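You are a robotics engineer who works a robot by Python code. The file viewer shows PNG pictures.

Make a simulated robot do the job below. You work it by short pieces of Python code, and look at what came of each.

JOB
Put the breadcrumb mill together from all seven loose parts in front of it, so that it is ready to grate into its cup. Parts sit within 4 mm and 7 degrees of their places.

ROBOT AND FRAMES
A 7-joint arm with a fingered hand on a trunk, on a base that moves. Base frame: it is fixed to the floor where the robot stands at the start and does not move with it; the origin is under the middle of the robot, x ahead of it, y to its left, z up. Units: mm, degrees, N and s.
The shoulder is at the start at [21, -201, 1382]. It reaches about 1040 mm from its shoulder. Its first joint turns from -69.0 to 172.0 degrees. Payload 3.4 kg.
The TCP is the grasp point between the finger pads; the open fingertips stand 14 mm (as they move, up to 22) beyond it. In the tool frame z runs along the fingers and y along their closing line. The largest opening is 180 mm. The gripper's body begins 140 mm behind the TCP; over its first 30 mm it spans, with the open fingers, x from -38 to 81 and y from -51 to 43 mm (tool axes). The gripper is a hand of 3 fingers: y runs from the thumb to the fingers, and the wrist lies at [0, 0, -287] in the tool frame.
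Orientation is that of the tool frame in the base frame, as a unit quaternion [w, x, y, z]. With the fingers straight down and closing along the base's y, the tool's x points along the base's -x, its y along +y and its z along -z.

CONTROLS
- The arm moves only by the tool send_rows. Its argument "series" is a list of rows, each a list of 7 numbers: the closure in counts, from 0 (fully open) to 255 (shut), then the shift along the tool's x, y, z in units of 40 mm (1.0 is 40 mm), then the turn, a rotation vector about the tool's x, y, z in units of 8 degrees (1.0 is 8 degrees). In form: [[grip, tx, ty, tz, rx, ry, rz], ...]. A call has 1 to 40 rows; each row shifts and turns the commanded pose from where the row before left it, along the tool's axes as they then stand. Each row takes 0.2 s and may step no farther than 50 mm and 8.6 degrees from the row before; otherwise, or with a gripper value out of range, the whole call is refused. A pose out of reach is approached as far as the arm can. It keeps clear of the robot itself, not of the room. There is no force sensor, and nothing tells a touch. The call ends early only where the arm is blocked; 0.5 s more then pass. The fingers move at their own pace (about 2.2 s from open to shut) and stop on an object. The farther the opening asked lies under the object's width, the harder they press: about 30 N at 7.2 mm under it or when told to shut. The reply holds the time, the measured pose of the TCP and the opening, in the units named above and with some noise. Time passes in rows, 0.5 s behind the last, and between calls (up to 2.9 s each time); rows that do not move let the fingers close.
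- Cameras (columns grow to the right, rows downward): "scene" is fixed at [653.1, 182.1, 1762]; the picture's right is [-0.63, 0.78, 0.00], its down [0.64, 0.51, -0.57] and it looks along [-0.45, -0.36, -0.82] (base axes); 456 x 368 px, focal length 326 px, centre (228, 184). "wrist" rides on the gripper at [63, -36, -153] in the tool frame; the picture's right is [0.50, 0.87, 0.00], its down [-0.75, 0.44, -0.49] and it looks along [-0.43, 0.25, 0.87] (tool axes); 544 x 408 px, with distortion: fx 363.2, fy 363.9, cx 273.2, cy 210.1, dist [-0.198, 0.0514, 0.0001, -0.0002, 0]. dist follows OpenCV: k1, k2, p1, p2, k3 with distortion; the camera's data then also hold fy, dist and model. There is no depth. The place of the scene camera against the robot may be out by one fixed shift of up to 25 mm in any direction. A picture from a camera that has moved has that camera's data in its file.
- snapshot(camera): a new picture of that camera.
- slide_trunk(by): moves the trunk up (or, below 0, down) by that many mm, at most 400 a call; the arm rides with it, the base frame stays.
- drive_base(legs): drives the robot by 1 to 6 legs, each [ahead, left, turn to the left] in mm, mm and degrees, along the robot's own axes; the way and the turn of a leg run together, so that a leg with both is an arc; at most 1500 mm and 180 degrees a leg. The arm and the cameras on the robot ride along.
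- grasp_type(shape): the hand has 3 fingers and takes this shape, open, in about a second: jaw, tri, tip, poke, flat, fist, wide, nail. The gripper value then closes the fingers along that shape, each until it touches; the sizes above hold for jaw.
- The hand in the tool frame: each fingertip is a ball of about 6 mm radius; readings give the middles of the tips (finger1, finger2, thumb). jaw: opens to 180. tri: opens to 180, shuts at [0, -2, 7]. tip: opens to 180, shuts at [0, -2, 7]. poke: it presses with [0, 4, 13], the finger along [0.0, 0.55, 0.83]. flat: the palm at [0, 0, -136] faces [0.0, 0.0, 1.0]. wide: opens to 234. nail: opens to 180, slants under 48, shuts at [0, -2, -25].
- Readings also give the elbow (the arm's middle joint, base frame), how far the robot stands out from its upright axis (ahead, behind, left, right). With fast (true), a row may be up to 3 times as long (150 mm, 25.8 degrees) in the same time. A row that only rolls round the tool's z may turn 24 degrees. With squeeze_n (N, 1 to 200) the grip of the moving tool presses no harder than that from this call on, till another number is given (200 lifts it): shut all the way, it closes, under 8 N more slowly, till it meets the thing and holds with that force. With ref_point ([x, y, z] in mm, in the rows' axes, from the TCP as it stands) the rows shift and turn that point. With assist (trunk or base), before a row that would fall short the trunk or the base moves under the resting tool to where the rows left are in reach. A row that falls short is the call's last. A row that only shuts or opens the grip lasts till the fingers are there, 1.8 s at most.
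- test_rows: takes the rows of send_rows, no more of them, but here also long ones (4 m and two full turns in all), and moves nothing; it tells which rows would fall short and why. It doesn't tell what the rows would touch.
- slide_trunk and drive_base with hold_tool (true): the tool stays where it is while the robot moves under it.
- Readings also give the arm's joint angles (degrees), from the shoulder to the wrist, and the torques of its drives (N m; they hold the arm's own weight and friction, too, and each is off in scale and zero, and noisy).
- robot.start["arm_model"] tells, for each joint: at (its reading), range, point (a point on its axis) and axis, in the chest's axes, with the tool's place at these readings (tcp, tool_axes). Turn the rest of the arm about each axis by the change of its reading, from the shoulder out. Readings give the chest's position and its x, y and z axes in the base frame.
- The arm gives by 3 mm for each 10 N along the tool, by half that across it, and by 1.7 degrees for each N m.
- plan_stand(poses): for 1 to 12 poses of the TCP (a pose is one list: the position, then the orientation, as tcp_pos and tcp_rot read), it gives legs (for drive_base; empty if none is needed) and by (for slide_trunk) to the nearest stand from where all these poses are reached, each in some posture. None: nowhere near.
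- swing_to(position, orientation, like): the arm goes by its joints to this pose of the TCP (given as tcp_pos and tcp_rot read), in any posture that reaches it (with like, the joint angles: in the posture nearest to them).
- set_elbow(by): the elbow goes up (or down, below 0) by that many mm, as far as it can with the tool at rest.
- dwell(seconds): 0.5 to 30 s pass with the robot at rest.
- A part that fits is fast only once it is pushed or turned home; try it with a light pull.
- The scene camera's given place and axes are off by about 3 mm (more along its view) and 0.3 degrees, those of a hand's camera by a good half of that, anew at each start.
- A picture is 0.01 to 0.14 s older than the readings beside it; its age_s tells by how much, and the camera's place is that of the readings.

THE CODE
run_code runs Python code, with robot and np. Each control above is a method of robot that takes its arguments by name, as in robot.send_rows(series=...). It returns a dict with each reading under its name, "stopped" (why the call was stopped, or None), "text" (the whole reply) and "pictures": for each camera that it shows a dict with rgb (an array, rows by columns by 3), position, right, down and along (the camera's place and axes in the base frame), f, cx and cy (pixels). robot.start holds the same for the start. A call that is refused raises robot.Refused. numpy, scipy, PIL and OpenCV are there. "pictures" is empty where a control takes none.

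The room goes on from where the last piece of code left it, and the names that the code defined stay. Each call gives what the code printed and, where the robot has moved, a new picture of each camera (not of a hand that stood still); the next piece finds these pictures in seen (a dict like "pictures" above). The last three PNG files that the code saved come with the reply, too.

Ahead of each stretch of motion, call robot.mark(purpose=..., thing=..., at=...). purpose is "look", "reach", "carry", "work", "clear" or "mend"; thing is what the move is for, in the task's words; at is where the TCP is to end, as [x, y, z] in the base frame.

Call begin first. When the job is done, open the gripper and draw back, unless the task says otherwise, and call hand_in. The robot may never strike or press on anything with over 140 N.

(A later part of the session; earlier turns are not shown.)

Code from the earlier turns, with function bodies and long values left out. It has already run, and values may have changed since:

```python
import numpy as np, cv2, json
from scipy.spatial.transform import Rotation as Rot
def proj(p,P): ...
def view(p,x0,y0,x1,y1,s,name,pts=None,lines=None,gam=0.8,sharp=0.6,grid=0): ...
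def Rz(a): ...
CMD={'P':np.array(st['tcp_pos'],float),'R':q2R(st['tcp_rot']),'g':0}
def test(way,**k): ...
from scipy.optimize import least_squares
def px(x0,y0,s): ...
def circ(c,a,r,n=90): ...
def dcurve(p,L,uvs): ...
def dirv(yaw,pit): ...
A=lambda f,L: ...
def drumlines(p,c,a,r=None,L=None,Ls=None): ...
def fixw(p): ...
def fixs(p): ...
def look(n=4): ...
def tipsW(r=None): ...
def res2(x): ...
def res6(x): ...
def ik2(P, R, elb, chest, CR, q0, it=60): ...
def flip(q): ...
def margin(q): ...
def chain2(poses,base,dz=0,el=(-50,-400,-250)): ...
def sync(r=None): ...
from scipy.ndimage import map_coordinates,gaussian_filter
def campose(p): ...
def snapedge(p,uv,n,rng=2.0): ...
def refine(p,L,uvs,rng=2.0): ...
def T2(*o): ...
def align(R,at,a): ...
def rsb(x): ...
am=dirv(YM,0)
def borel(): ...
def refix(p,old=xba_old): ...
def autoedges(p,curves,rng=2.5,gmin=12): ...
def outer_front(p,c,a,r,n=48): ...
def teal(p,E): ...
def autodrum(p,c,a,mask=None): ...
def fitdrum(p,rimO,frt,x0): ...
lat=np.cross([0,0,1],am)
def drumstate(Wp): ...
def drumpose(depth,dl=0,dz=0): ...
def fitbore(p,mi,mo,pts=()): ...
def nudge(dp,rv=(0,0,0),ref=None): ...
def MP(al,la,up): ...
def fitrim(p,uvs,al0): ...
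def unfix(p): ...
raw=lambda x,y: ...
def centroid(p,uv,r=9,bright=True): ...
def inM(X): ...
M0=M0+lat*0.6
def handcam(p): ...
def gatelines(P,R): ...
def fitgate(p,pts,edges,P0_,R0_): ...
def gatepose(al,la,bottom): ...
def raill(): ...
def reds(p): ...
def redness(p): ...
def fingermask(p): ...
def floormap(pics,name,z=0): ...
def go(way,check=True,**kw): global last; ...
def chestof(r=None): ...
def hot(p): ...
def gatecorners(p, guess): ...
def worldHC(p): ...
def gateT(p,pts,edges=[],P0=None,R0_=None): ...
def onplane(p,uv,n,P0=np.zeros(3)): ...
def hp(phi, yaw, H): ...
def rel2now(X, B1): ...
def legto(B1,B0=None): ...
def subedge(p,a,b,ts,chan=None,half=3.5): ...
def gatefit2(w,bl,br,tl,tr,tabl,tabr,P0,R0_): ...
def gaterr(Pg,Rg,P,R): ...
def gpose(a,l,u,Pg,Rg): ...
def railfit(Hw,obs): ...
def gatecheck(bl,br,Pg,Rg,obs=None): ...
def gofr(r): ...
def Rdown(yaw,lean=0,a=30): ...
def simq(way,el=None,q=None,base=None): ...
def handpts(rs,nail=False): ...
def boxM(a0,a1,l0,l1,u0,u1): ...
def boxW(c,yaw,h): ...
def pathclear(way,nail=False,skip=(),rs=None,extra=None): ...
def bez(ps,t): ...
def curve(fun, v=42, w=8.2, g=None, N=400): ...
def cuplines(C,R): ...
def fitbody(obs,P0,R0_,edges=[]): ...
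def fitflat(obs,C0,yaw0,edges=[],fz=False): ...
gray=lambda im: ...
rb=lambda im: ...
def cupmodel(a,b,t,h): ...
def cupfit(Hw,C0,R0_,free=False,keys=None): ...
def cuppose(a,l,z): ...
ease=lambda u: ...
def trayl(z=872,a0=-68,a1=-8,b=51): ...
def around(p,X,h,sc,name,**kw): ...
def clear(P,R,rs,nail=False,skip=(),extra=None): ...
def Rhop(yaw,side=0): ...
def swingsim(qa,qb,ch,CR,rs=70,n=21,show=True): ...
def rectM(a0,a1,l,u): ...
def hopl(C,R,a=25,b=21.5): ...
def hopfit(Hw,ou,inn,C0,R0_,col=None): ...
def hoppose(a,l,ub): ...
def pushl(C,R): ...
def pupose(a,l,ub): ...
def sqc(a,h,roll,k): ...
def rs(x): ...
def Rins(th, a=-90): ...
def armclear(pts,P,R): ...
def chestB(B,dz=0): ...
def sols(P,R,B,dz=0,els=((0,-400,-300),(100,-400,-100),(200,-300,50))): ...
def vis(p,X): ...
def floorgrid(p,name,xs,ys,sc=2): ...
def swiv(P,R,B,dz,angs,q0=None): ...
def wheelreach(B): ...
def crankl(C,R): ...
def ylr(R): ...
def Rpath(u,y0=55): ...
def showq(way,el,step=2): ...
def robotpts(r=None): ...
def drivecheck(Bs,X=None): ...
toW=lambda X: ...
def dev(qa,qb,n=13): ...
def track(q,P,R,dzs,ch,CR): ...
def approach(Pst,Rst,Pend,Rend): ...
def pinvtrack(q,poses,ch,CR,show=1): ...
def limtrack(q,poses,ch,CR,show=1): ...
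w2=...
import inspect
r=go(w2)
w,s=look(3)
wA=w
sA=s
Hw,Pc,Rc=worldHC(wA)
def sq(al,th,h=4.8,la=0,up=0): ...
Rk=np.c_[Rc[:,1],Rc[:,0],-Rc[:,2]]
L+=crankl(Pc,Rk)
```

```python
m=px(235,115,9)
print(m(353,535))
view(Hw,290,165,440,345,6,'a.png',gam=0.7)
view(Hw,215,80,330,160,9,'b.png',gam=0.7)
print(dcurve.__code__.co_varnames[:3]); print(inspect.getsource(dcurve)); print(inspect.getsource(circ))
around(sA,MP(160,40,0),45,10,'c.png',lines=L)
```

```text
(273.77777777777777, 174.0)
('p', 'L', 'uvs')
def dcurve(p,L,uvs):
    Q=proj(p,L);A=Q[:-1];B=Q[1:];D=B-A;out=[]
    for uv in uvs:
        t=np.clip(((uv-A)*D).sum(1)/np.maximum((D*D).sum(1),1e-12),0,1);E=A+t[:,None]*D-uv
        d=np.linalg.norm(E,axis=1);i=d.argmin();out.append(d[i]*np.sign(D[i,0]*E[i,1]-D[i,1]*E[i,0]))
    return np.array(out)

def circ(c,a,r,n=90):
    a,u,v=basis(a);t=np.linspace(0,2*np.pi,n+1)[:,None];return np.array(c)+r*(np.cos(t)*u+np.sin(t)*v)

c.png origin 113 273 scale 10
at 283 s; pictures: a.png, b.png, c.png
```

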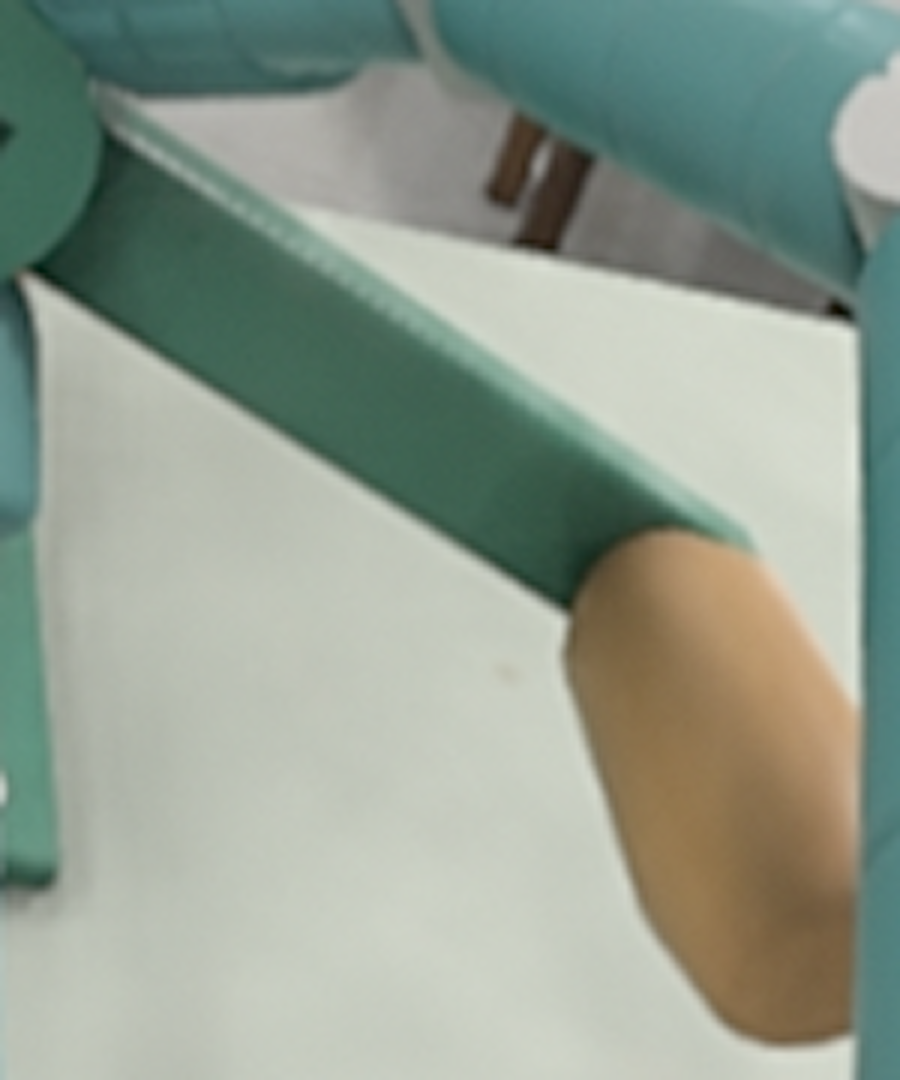

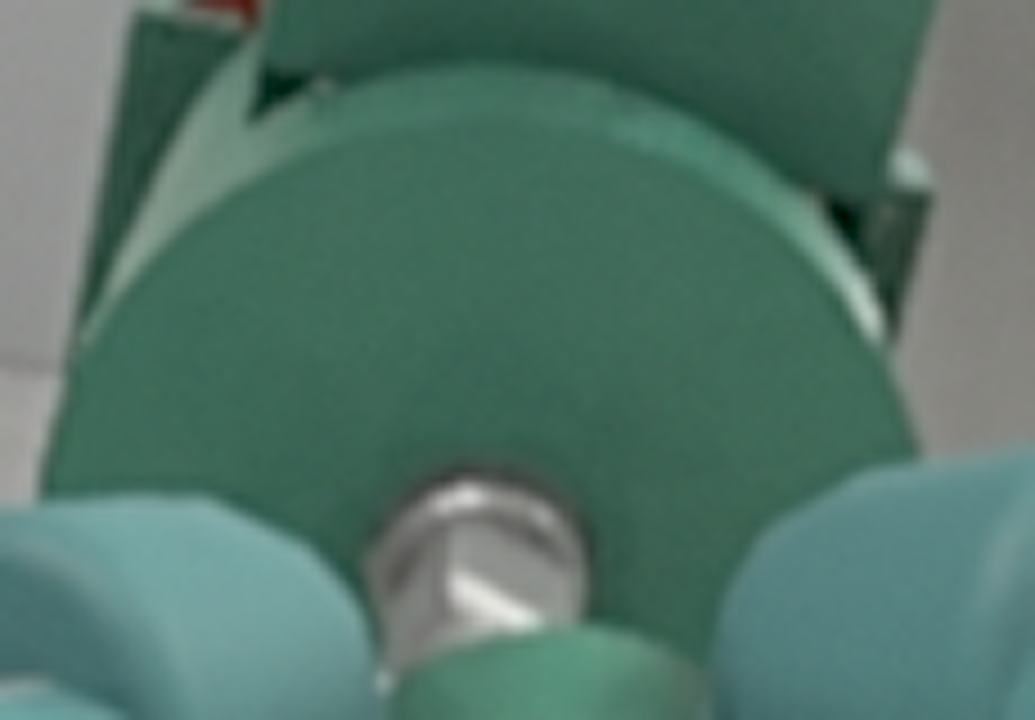

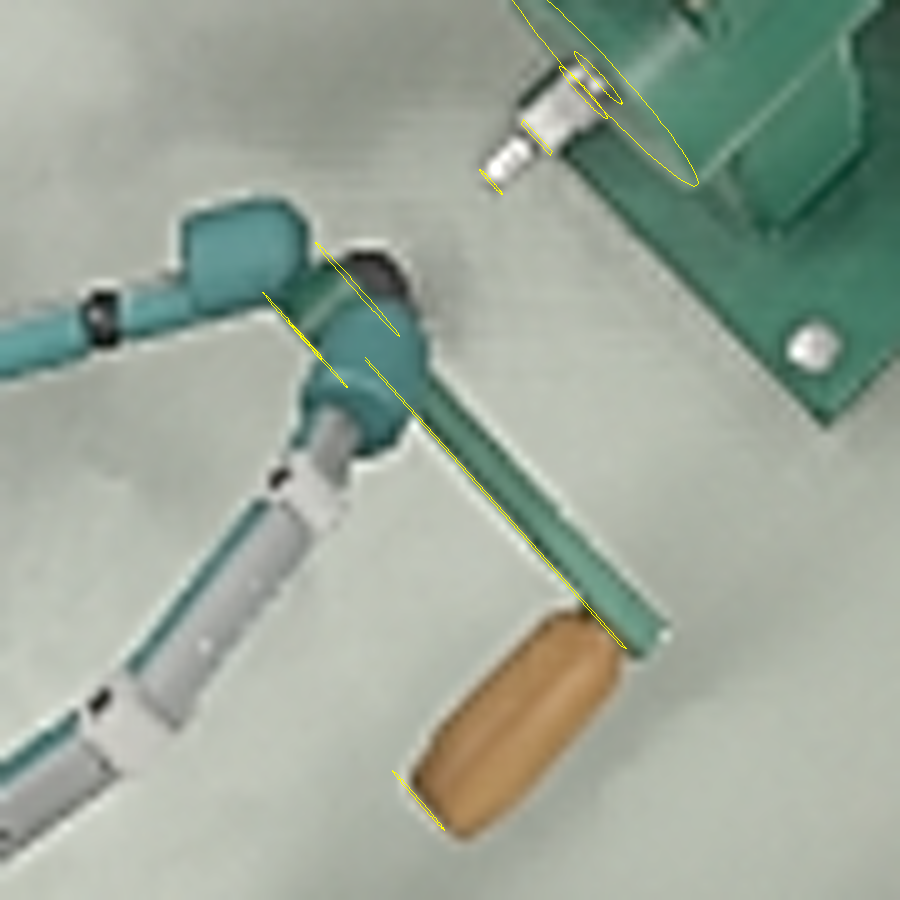

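```python
m=px(235,115,9);m2=px(290,165,6);m3=px(215,80,9)
sqc=[m(353,535),m(518,646),m(398,791),m(234,686)]   # top, right, bottom, left
hubtop=[m(380,424),m(450,428),m(640,620),m(647,680),m(620,765),m(560,838),m(400,890),m(300,880),m(130,730),m(113,660)]
hubbot=[m(390,310),m(300,322),m(240,352),m(460,322),m(510,350)]
armlo=subedge(Hw,m2(40,280),m2(560,608),np.linspace(0.05,0.95,8),chan=lambda im:im.sum(2))
armhi=subedge(Hw,m2(330,230),m2(740,530),np.linspace(0.05,0.95,6),chan=lambda im:im[:,:,0],half=2.5)
def crankfit(Hw,sqc,hubtop,hubbot,armlo,armhi,Pc,Rk,fixtilt=False,sc=None):
    def pose(x): return Pc+Rk@x[:3],Rk@Rot.from_rotvec(np.radians(x[3:6])).as_matrix()
    def rs(x):
        C,R=pose(x);h=x[6]
        q=np.array([[-1,1,0],[1,1,0],[1,-1,0],[-1,-1,0]])*h
        o=[(proj(Hw,C+q@R.T)-np.array(sqc)).ravel()]
        o.append(dcurve(Hw,C+circ([0,0,0],[0,0,1],13.6)@R.T,np.array(hubtop)))
        if len(hubbot): o.append(dcurve(Hw,C+circ([0,0,-14.5],[0,0,1],x[7])@R.T,np.array(hubbot)))
        o.append(dcurve(Hw,C+np.linspace([0,-7,-6.5],[100,-7,-6.5],12)@R.T,armlo))
        if len(armhi): o.append(dcurve(Hw,C+np.linspace([0,7,-13],[100,7,-13],12)@R.T,armhi)*0.5)
        o.append(x[3:5]*(2 if fixtilt else 0.3));o.append([x[2]*0.3,(x[7]-13.6)*0.05])
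        return np.concatenate(o)
    s_=least_squares(rs,np.r_[np.zeros(6),5.3,13.6],loss='soft_l1',f_scale=0.7);print(s_.x.round(2),s_.fun.round(1));return pose(s_.x)
print(Rk.round(2),np.linalg.det(Rk))
for ft in(False,True):
    C,Rcr=crankfit(Hw,sqc,hubtop,hubbot,armlo,armhi,Pc,Rk,ft)
    print(inM(C),'th',np.degrees(np.arctan2(Rcr[2,0],Rcr[:,0]@lat)),'axis',inM(M0+Rcr[:,2]))
# barrel
bar=[m3(*p) for p in [(85,345),(140,262),(220,190),(320,140),(420,117),(520,114),(620,135),(720,180),(800,245),(870,335),(915,440),(48,470),(62,400)]]
f=lambda x:dcurve(Hw,circ(MP(86,x[0],x[1]),am,x[2]),np.array(bar))
s_=least_squares(f,[0,0,33]);print('barrel',s_.x,s_.fun.round(1))
col=[m(*p) for p in [(185,255),(215,195),(255,168),(300,158),(350,168),(392,200),(412,260),(405,300)]]
f=lambda x:dcurve(Hw,circ(MP(86,x[0],x[1]),am,x[2]),np.array(col))
s2_=least_squares(f,[0,0,8]);print('collar',s2_.x,s2_.fun.round(1))
la,up=s_.x[:2]
L=[circ(MP(86,la,up),am,s_.x[2]),circ(MP(86,la,up),am,8),circ(MP(90.5,la,up),am,8),sq(90.5,-17,la=la,up=up),sq(104.5,-17,la=la,up=up),circ(MP(118,la,up),am,3.7)]+crankl(C,Rcr)
view(Hw,235,115,315,225,9,'b.png',lines=L,gam=0.6)
view(Hw,200,70,450,350,4,'c.png',lines=L,gam=0.7)
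```

```text
[[ 0.06  0.02  1.  ]
 [ 0.95  0.29 -0.06]
 [-0.29  0.96  0.  ]] 1.0
[ 2.51  0.25  2.16  1.02 -1.44 -4.83  5.21 13.86] [ 0.   0.1  0.3  0.   0.4  0.1  0.3  0.1  0.6 -0.   0.  -0.5 -0.3 -0.4  0.6  0.5  0.4  0.  -0.2 -0.2  0.  -0.1  0.6 -0.4 -0.4 -0.4 -0.3 -0.3 -0.2 -0.1  0.1
  0.7  0.6  0.5  0.5  0.2  0.3  0.3 -0.4  0.6  0. ]
[[170.17   1.16   6.35]] th -21.846928280444292 axis [[ 1.   -0.03 -0.01]]
[ 2.57  0.26  2.13  0.06 -0.07 -5.22  5.21 13.87] [ 0.2  0.2  0.4 -0.1  0.4  0.1  0.3  0.2  0.6  0.1  0.1 -0.5 -0.5 -0.6  0.6  0.7  0.5 -0.  -0.2 -0.1  0.3 -0.3  0.3 -0.3 -0.3 -0.4 -0.3 -0.3 -0.2 -0.2 -0.1
  0.8  0.7  0.6  0.6  0.3  0.4  0.1 -0.1  0.6  0. ]
[[170.15   1.22   6.34]] th -22.23168039021873 axis [[ 1. -0.  0.]]
barrel [-2.01 -0.77 33.15] [-0.1 -0.2 -0.3 -0.1  0.1  0.   0.1  0.1  0.2  0.1 -0.3  0.3  0. ]
collar [-1.68 -2.88  8.5 ] [-0.2  0.1  0.2  0.  -0.1 -0.2  0.1  0.1]
at 283 s; pictures: b.png, c.png
```

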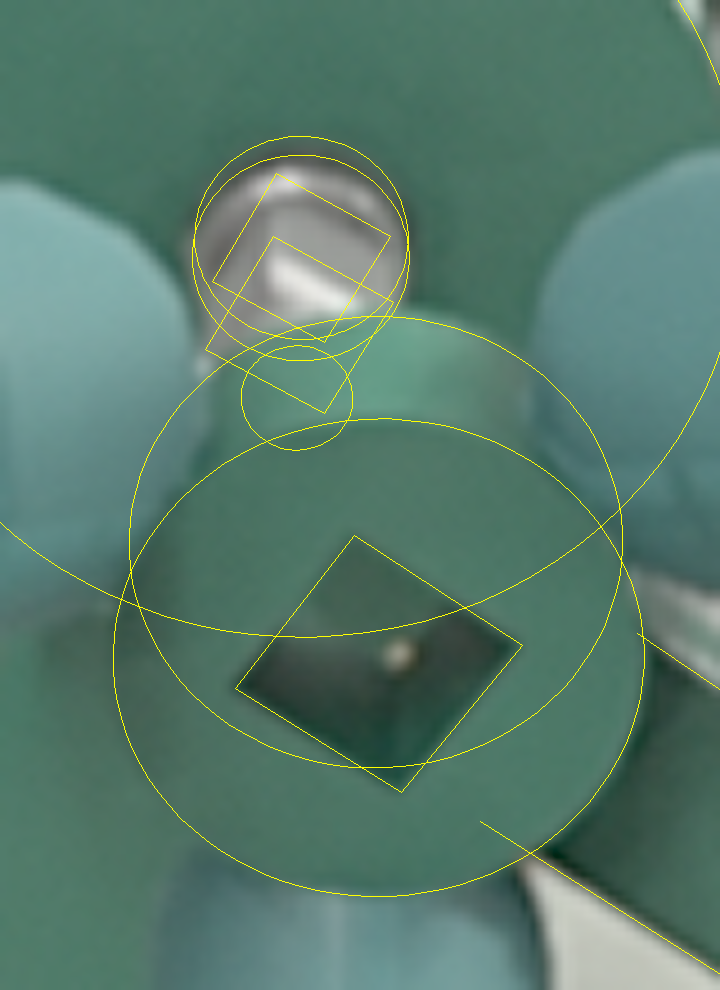

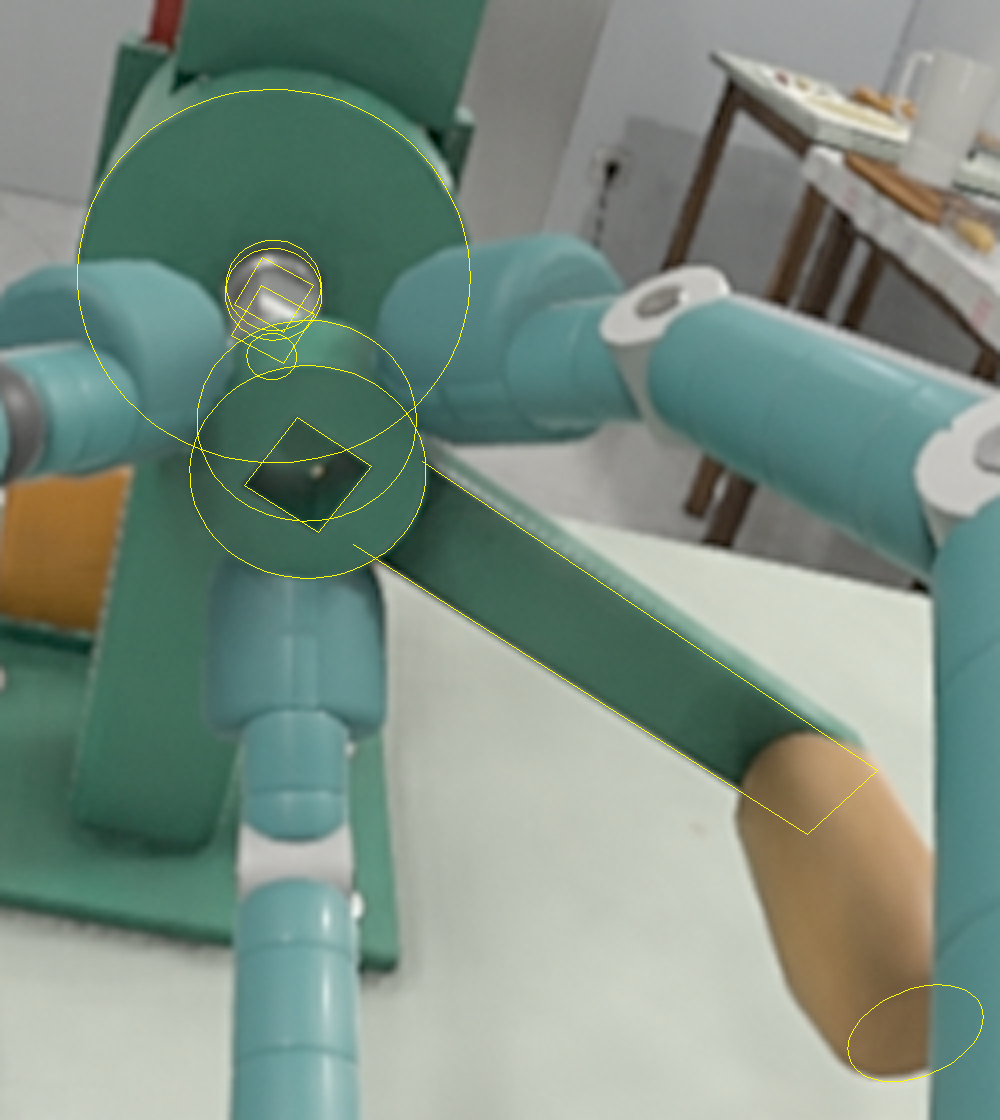

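```python
cam=Hw['position'];Ch=cam+(C-cam)*((inM(Pc)[0,0]+0.3-inM(cam)[0,0])/(inM(C)[0,0]-inM(cam)[0,0]))
print(inM(Ch)); hubT=Rc.T@(Ch-Pc);print('hub in tool',hubT)
d=MP(137,-1.8,-2.3)-Ch;print(inM(M0+d))
a1=nudge(d*np.array([1,1,1])-am*(d@am)*0.5,am*5,ref=hubT)
a2=nudge(d,am*5,ref=hubT)
print(ylr(a2['R']),ylr(Rins(-12)))
a1['n']=1;a2['n']=2
print(test([a1,a2]))
```

```text
[[168.32   1.45   5.45]]
hub in tool [-0.51  3.05 -0.3 ]
[[-31.32  -3.25  -7.75]]
(np.float64(176.3199884577335), np.float64(89.99973563863165), np.float64(167.99999999302906)) (np.float64(176.3169667934651), np.float64(90.0), np.float64(168.0))
every row is in reach
fingertips at the last pose, as now bent (base frame): [[584.0, -63.0, 1023.0], [584.0, -69.0, 993.0], [582.0, -89.0, 1013.0]]
at 283 s; pictures: scene, wrist
```

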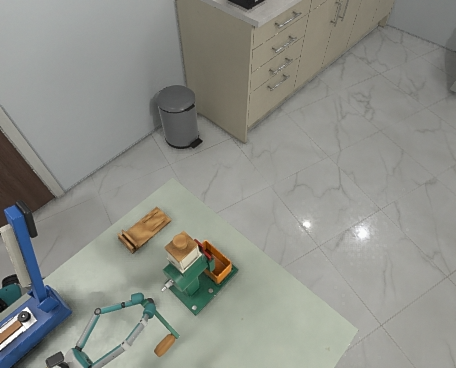

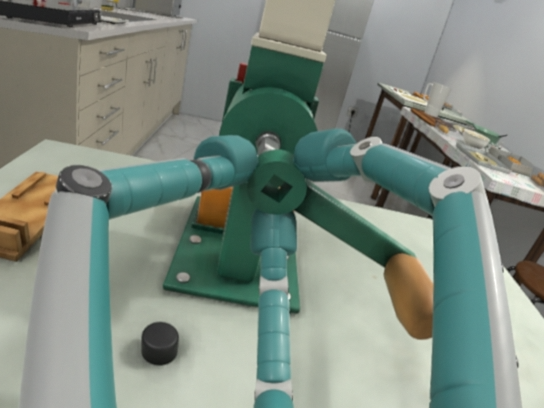

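```python
r=go([a1,a2])
_=look(1);wB,sB=look(3)
Hw,Pc,Rc=worldHC(wB)
print(inM(np.array(r['tcp_pos'])),inM(Pc),inM(CMD['P']),ylr(Rc))
view(Hw,235,115,315,225,9,'a.png',gam=0.6)
view(Hw,200,80,350,230,7,'b.png',gam=0.7)
around(sB,MP(130,30,0),45,10,'c.png')
```

```text
t 284.3 stopped None | tcp [ 588.5  -74.5 1011.3] err [-0.79  0.16  1.04] roterr [-0.43  0.04  0.01] w 23.9
 tips [[14.7, 9.0, 5.5], [-14.7, 8.9, 5.7], [0.3, -14.6, 6.1]] 
 q [1.0, 48.9, -1.1, 84.7, 146.8, -23.6, 3.5] tau [10.69, 16.34, 9.08, 6.47, 0.41, 0.0, 0.03] elbow [1178.4, -270.5, 1121.1] base [1036.0, -747.1, 156.2] chest [1034.9, -736.1, 1375.3]
[[135.89  -3.25   1.04]] [[135.16  -3.73   0.83]] [[136.68  -3.36  -0.  ]] (np.float64(176.3027905063489), np.float64(89.97969132176891), np.float64(167.6166504054991))
c.png origin 121 259 scale 10
at 284 s; pictures: scene, wrist, a.png, b.png, c.png
```

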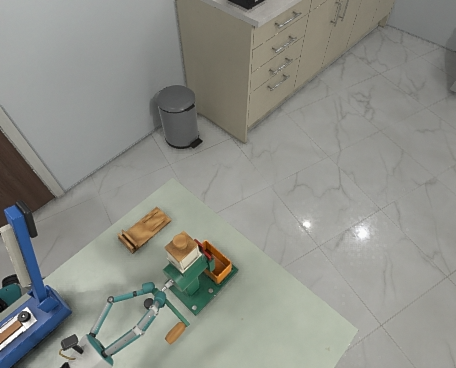

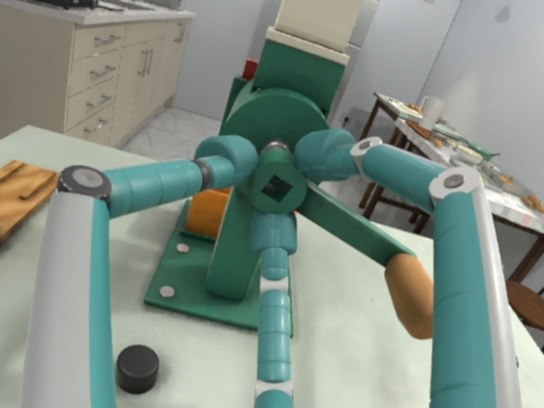

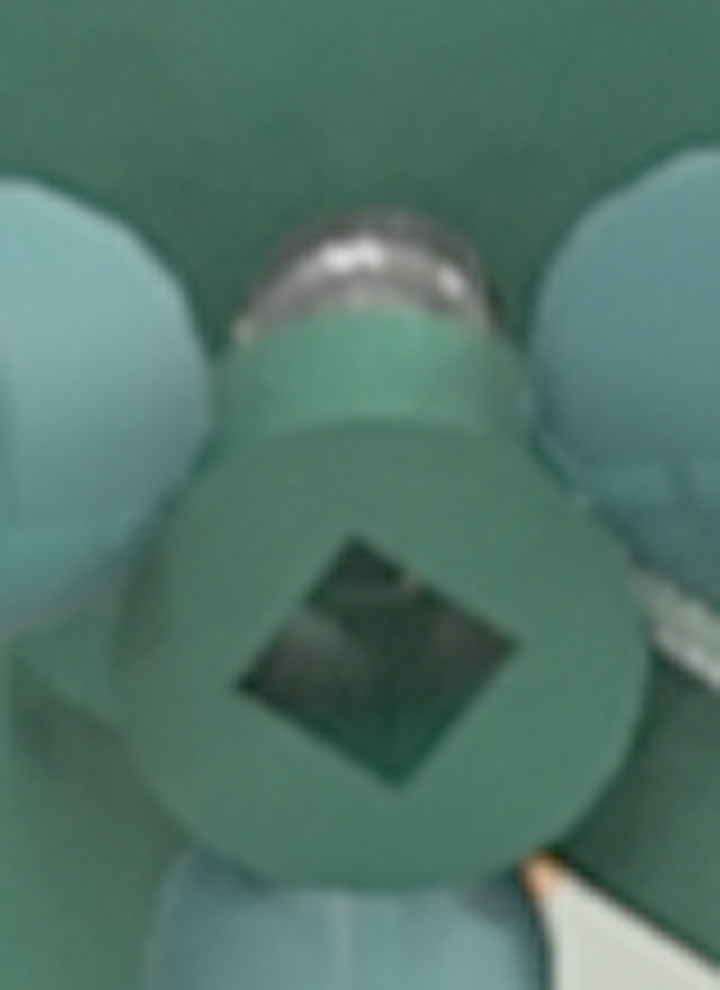

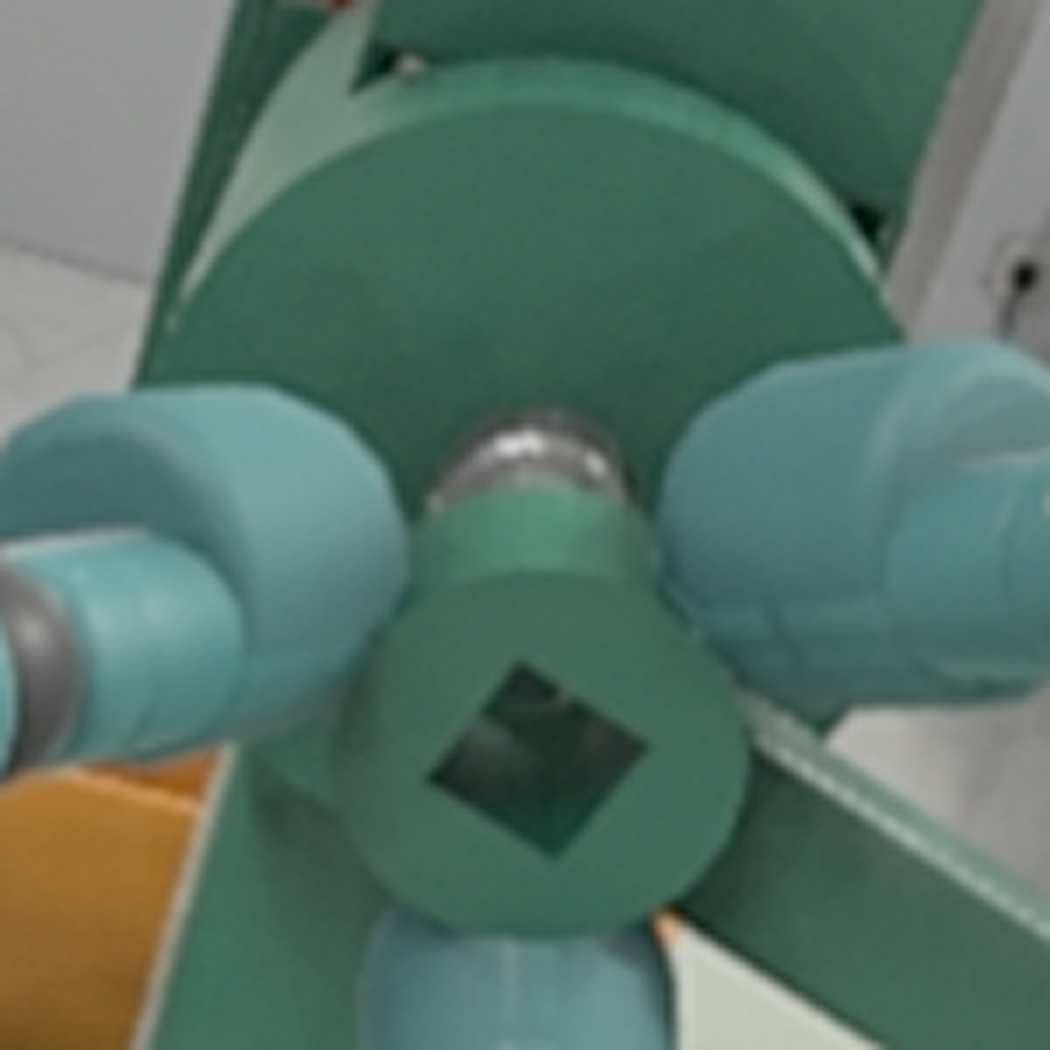

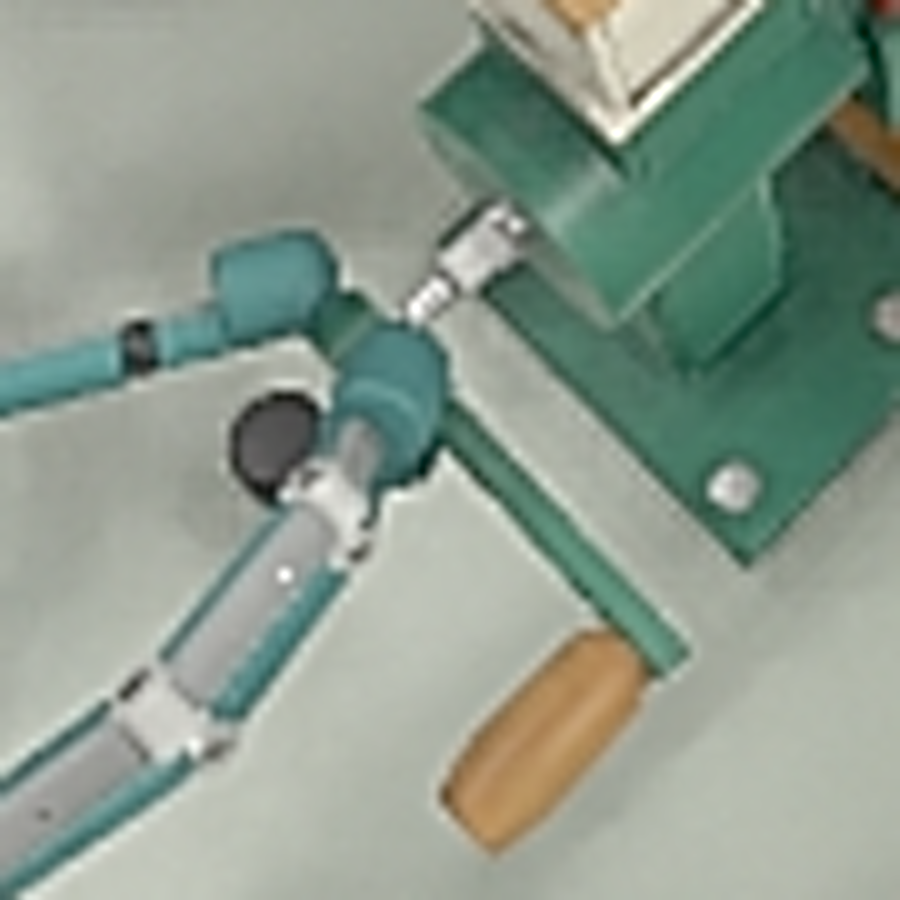

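```python
m=px(235,115,9);m4=px(200,80,7)
barB=[m4(*p) for p in [(170,328),(215,258),(290,186),(380,134),(470,108),(560,103),(650,120),(740,155),(820,212),(880,285),(905,335),(135,385)]]
f=lambda x:dcurve(Hw,circ(MP(86,x[0],x[1]),am,x[2]),np.array(barB))
s_=least_squares(f,[0,0,33]);print('barrel',s_.x,s_.fun.round(1))
colB=[m(*p) for p in [(232,325),(265,275),(310,243),(365,232),(420,242),(465,275),(492,322)]]
f=lambda x:dcurve(Hw,circ(MP(86,x[0],x[1]),am,8.3),np.array(colB))
s2_=least_squares(f,[0,0]);print('collar',s2_.x,s2_.fun.round(1))
HwA,PcA,RcA=worldHC(wA)
f=lambda x:dcurve(HwA,circ(MP(86,x[0],x[1]),am,8.3),np.array(col))
s2_=least_squares(f,[0,0]);print('collarA',s2_.x,s2_.fun.round(1))
print('hub',inM(Pc+Rc@hubT))
RcrT=RcA.T@Rcr
Cn=Pc+Rc@hubT;Rn=Rc@RcrT;print('th',np.degrees(np.arctan2(Rn[2,0],Rn[:,0]@lat)))
L=[circ(MP(86,*s_.x[:2]),am,s_.x[2]),circ(MP(86,-1.8,-2.3),am,8),circ(MP(118,-1.8,-2.3),am,3.7),sq(104.5,-17,la=-1.8,up=-2.3)]+crankl(Cn,Rn)
view(Hw,200,80,350,230,7,'b.png',gam=0.7,lines=L)
around(sB,MP(130,30,0),45,10,'c.png',lines=L)
# the scene camera: fit crank along
print(inM(sB['position']))
```

```text
barrel [-0.34 -1.16 34.28] [ 0.6  0.6  0.4  0.  -0.2 -0.3  0.  -0.2 -0.2  0.   0.4 -1.1]
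collar [-0.77 -1.81] [-0.8  0.1  0.2  0.2 -0.  -0.2 -0.5]
collarA [-1.67 -2.65] [-0.6 -0.   0.2  0.1 -0.1 -0.3 -0.1 -0.2]
hub [[135.45  -0.87  -0.32]]
th -17.60794907123827
c.png origin 121 259 scale 10
[[181.67 259.17 734.64]]
at 284 s; pictures: b.png, c.png
```

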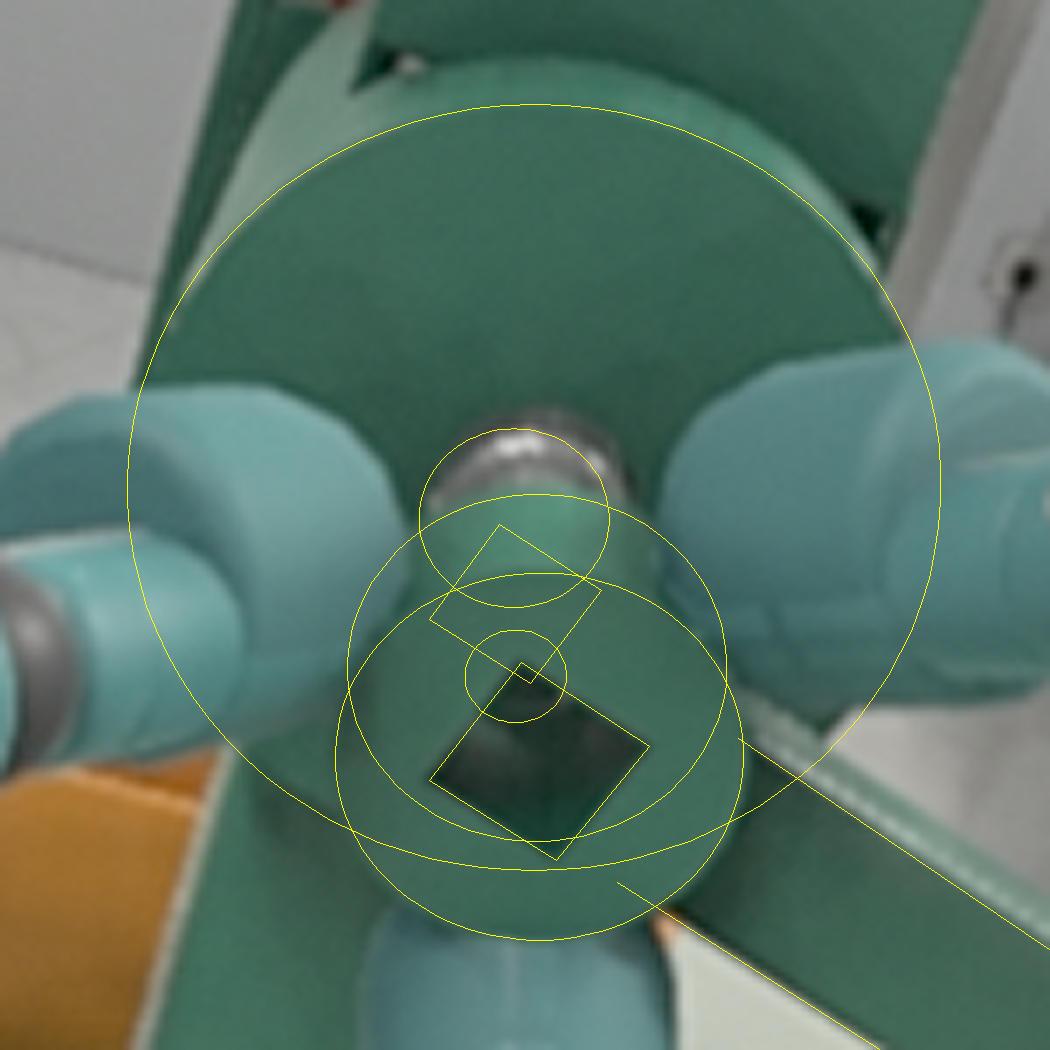

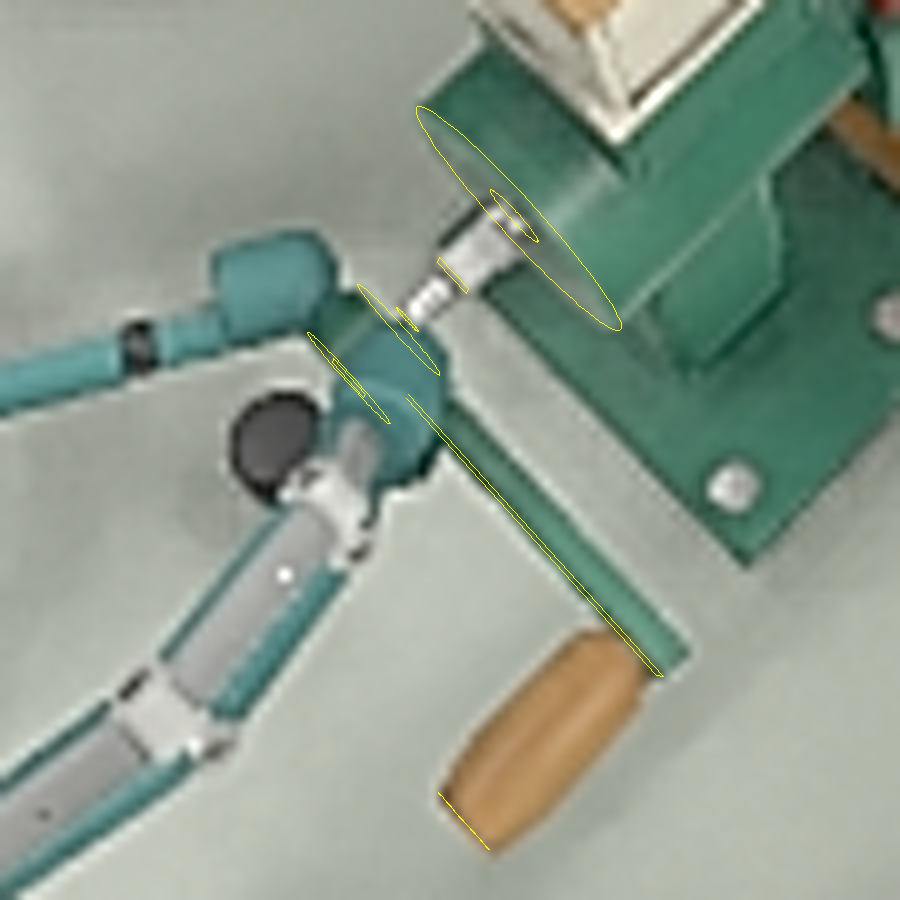

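```python
robot.mark(purpose='carry',thing='crank',at=[round(float(x)) for x in MP(105,-3,-1)])
up_=np.array([0,0,1.])
a1=nudge(-am*2-up_*1.3);a1['n']=1
a2=nudge(-am*15-up_*1.3);a2['n']=3
r=go([a1,a2])
_=look(1);wC,sC=look(3)
Hw,Pc,Rc=worldHC(wC)
print(inM(np.array(r['tcp_pos'])),inM(Pc),inM(CMD['P']),ylr(Rc))
view(Hw,250,160,305,215,16,'a.png',gam=0.6)
view(Hw,200,80,350,230,7,'b.png',gam=0.7)
around(sC,MP(120,30,0),45,10,'c.png')
```

```text
t 285.8 stopped None | tcp [ 573.7  -73.8 1008.4] err [-0.62 -0.11 -0.56] roterr [-0.35  0.04  0.09] w 23.9
 tips [[14.7, 9.0, 5.5], [-14.7, 8.9, 5.7], [0.3, -14.6, 6.1]] 
 q [3.6, 45.7, -0.6, 83.7, 138.7, -24.2, 8.8] tau [10.7, 16.31, 8.34, 7.4, 0.36, 0.06, 0.14] elbow [1162.1, -282.2, 1108.3] base [1036.0, -747.1, 156.2] chest [1034.8, -736.2, 1374.8]
[[121.07  -3.51  -1.86]] [[119.68  -3.44  -2.81]] [[121.68  -3.36  -1.3 ]] (np.float64(176.33642693515324), np.float64(90.0681760558596), np.float64(167.6749091300021))
c.png origin 124 255 scale 10
at 286 s; pictures: scene, wrist, a.png, b.png, c.png
```

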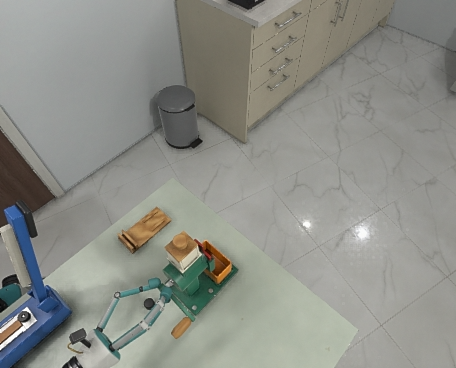

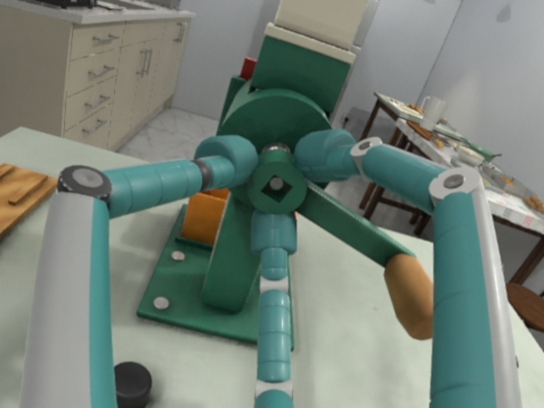

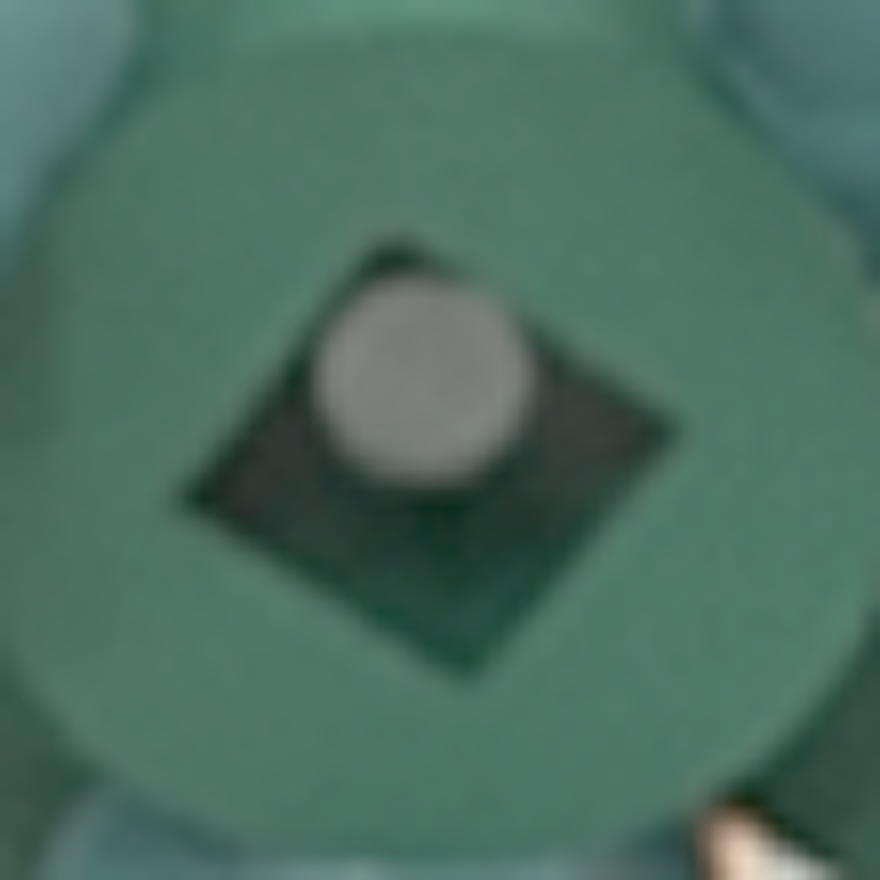

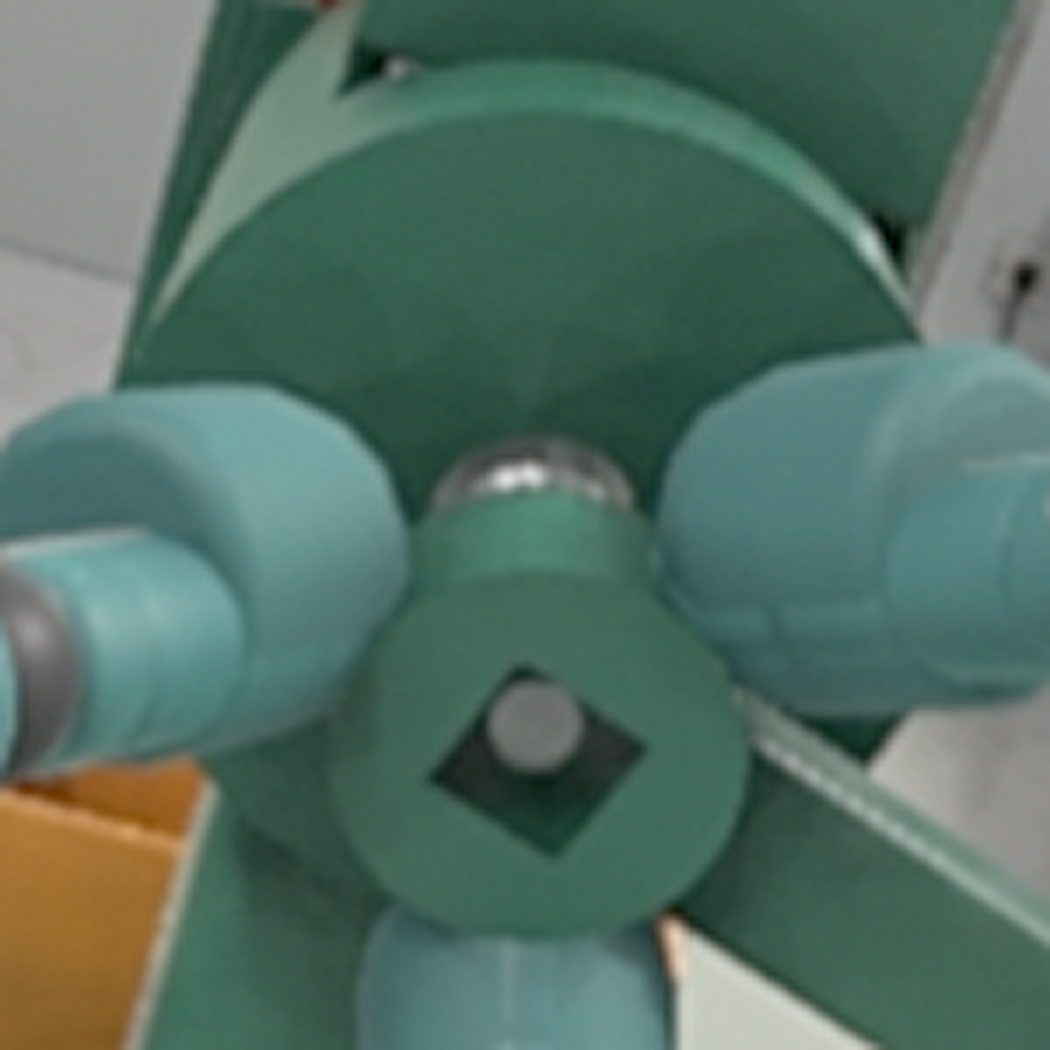

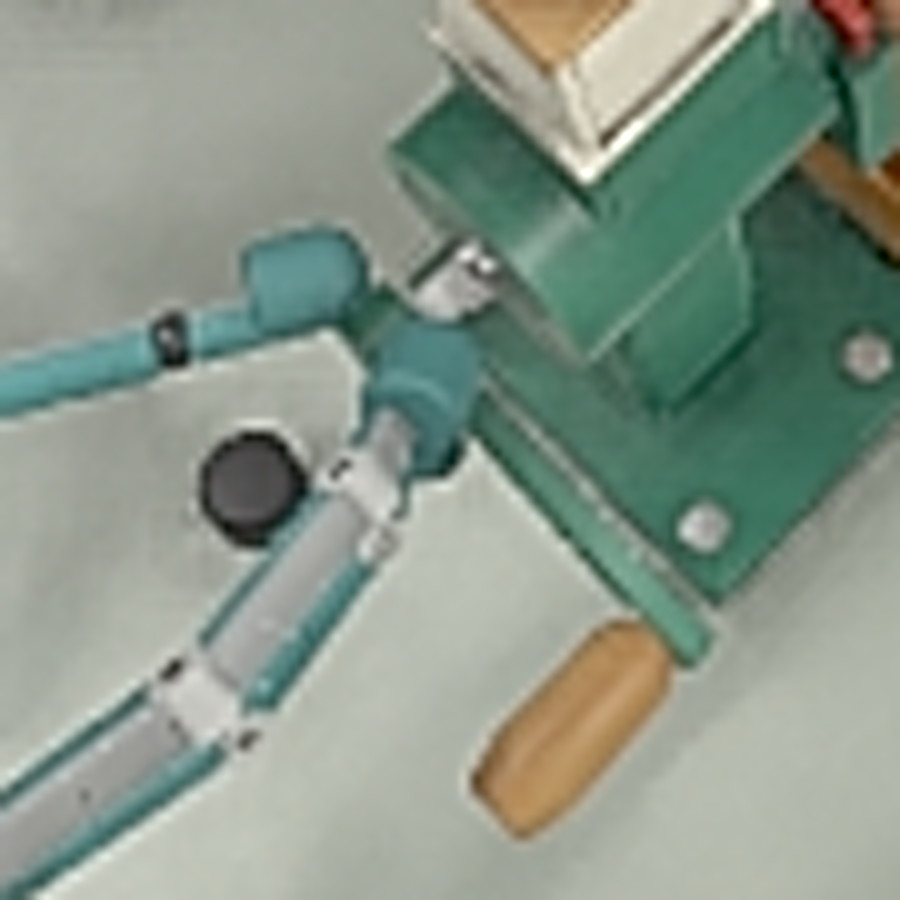

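```python
m4=px(200,80,7);m5=px(250,160,16)
barC=[m4(*p) for p in [(138,362),(165,310),(230,235),(310,168),(400,128),(480,111),(560,109),(660,127),(750,168),(830,222),(890,290),(920,335)]]
colC=[m4(*p) for p in [(440,500),(470,470),(520,452),(570,458),(610,478),(630,505)]]
# subpixel refine of barrel rim along the radial direction
def refine(p,pts,c,half=2.0,chan=lambda im:im.sum(2)):
    im=chan(p['rgb'].astype(float));o=[]
    for q in pts:
        q=np.array(q,float);n=(q-c)/np.linalg.norm(q-c);s_=np.arange(-half,half+.01,.1)
        v=map_coordinates(im,[q[1]+s_*n[1],q[0]+s_*n[0]],order=3);g=np.abs(np.gradient(v))**3
        o.append(q+n*(g*s_).sum()/g.sum())
    return np.array(o)
HwB,PcB,RcB=worldHC(wB);HwC,PcC,RcC=Hw,Pc,Rc
for H_,b_,c_,P_,R_ in((HwA,bar,col,PcA,RcA),(HwB,barB,colB,PcB,RcB),(HwC,barC,colC,PcC,RcC)):
    c=proj(H_,MP(86,-1,-1))[0];b2=refine(H_,b_,c)
    hub=inM(P_+R_@hubT)[0]
    out=[]
    for rr in(33,33.5,34):
        s_=least_squares(lambda x:dcurve(H_,circ(MP(86,x[0],x[1]),am,rr),b2),[0,0],loss='soft_l1',f_scale=.3);out.append((s_.x.round(2),round(s_.cost,2)))
    s3=least_squares(lambda x:dcurve(H_,circ(MP(86,x[0],x[1]),am,x[2]),b2),[0,0,33],loss='soft_l1',f_scale=.3)
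    s2=least_squares(lambda x:dcurve(H_,circ(MP(86,x[0],x[1]),am,8.3),np.array(c_)),[0,0])
    print('hub',hub.round(2),'barrel',out,s3.x.round(2),'collar',s2.x.round(2))
pin=m5(425,381)
for al in(114,116,118,120): 
    X=onplane(HwC,pin,MP(al,0,0),am) if False else None
```

```text
hub [168.32   1.45   5.45] barrel [(array([-2.26, -0.74]), np.float64(1.35)), (array([-1.99, -1.3 ]), np.float64(0.8)), (array([-1.77, -1.88]), np.float64(0.62))] [-1.8  -1.77 33.91] collar [-1.67 -2.65]
hub [135.45  -0.87  -0.32] barrel [(array([-0.9 ,  0.21]), np.float64(1.53)), (array([-0.7 , -0.35]), np.float64(0.97)), (array([-0.49, -0.91]), np.float64(0.71))] [-0.45 -1.06 34.13] collar [-0.77 -1.81]
hub [119.98  -0.57  -3.96] barrel [(array([-1.63, -0.83]), np.float64(1.01)), (array([-1.47, -1.39]), np.float64(0.5)), (array([-1.32, -1.96]), np.float64(0.3))] [-1.31 -2.   34.04] collar [-1.13 -2.33]
at 286 s; pictures: none, as the robot has not moved
```

```python
a1=nudge(-am*1-lat*0.5+up_*1.2);a1['n']=1
a2=nudge(-am*6.5-lat*0.5+up_*1.2);a2['n']=2
r=go([a1,a2])
_=look(1);wD,sD=look(3)
Hw,Pc,Rc=worldHC(wD)
print(inM(np.array(r['tcp_pos'])),inM(Pc),inM(CMD['P']),ylr(Rc))
view(Hw,250,160,305,215,16,'a.png',gam=0.6)
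view(Hw,200,80,350,230,7,'b.png',gam=0.7)
around(sD,MP(120,30,0),45,10,'c.png')
```

```text
t 288.1 stopped None | tcp [ 566.8  -73.4 1010.7] err [-1.    0.38  0.54] roterr [-0.35  0.04  0.09] w 23.9
 tips [[14.7, 9.0, 5.5], [-14.7, 8.9, 5.7], [0.3, -14.6, 6.1]] 
 q [4.6, 45.8, -1.5, 83.5, 138.2, -23.7, 9.3] tau [12.13, 15.49, 9.29, 6.47, 0.37, 0.0, 0.04] elbow [1158.3, -280.3, 1108.3] base [1036.0, -747.1, 156.2] chest [1034.5, -736.2, 1374.8]
[[114.16  -3.55   0.44]] [[113.24  -4.66   0.74]] [[115.18  -3.86  -0.1 ]] (np.float64(176.29290783882433), np.float64(90.01471484649852), np.float64(167.65819176067143))
c.png origin 124 255 scale 10
at 288 s; pictures: scene, wrist, a.png, b.png, c.png
```

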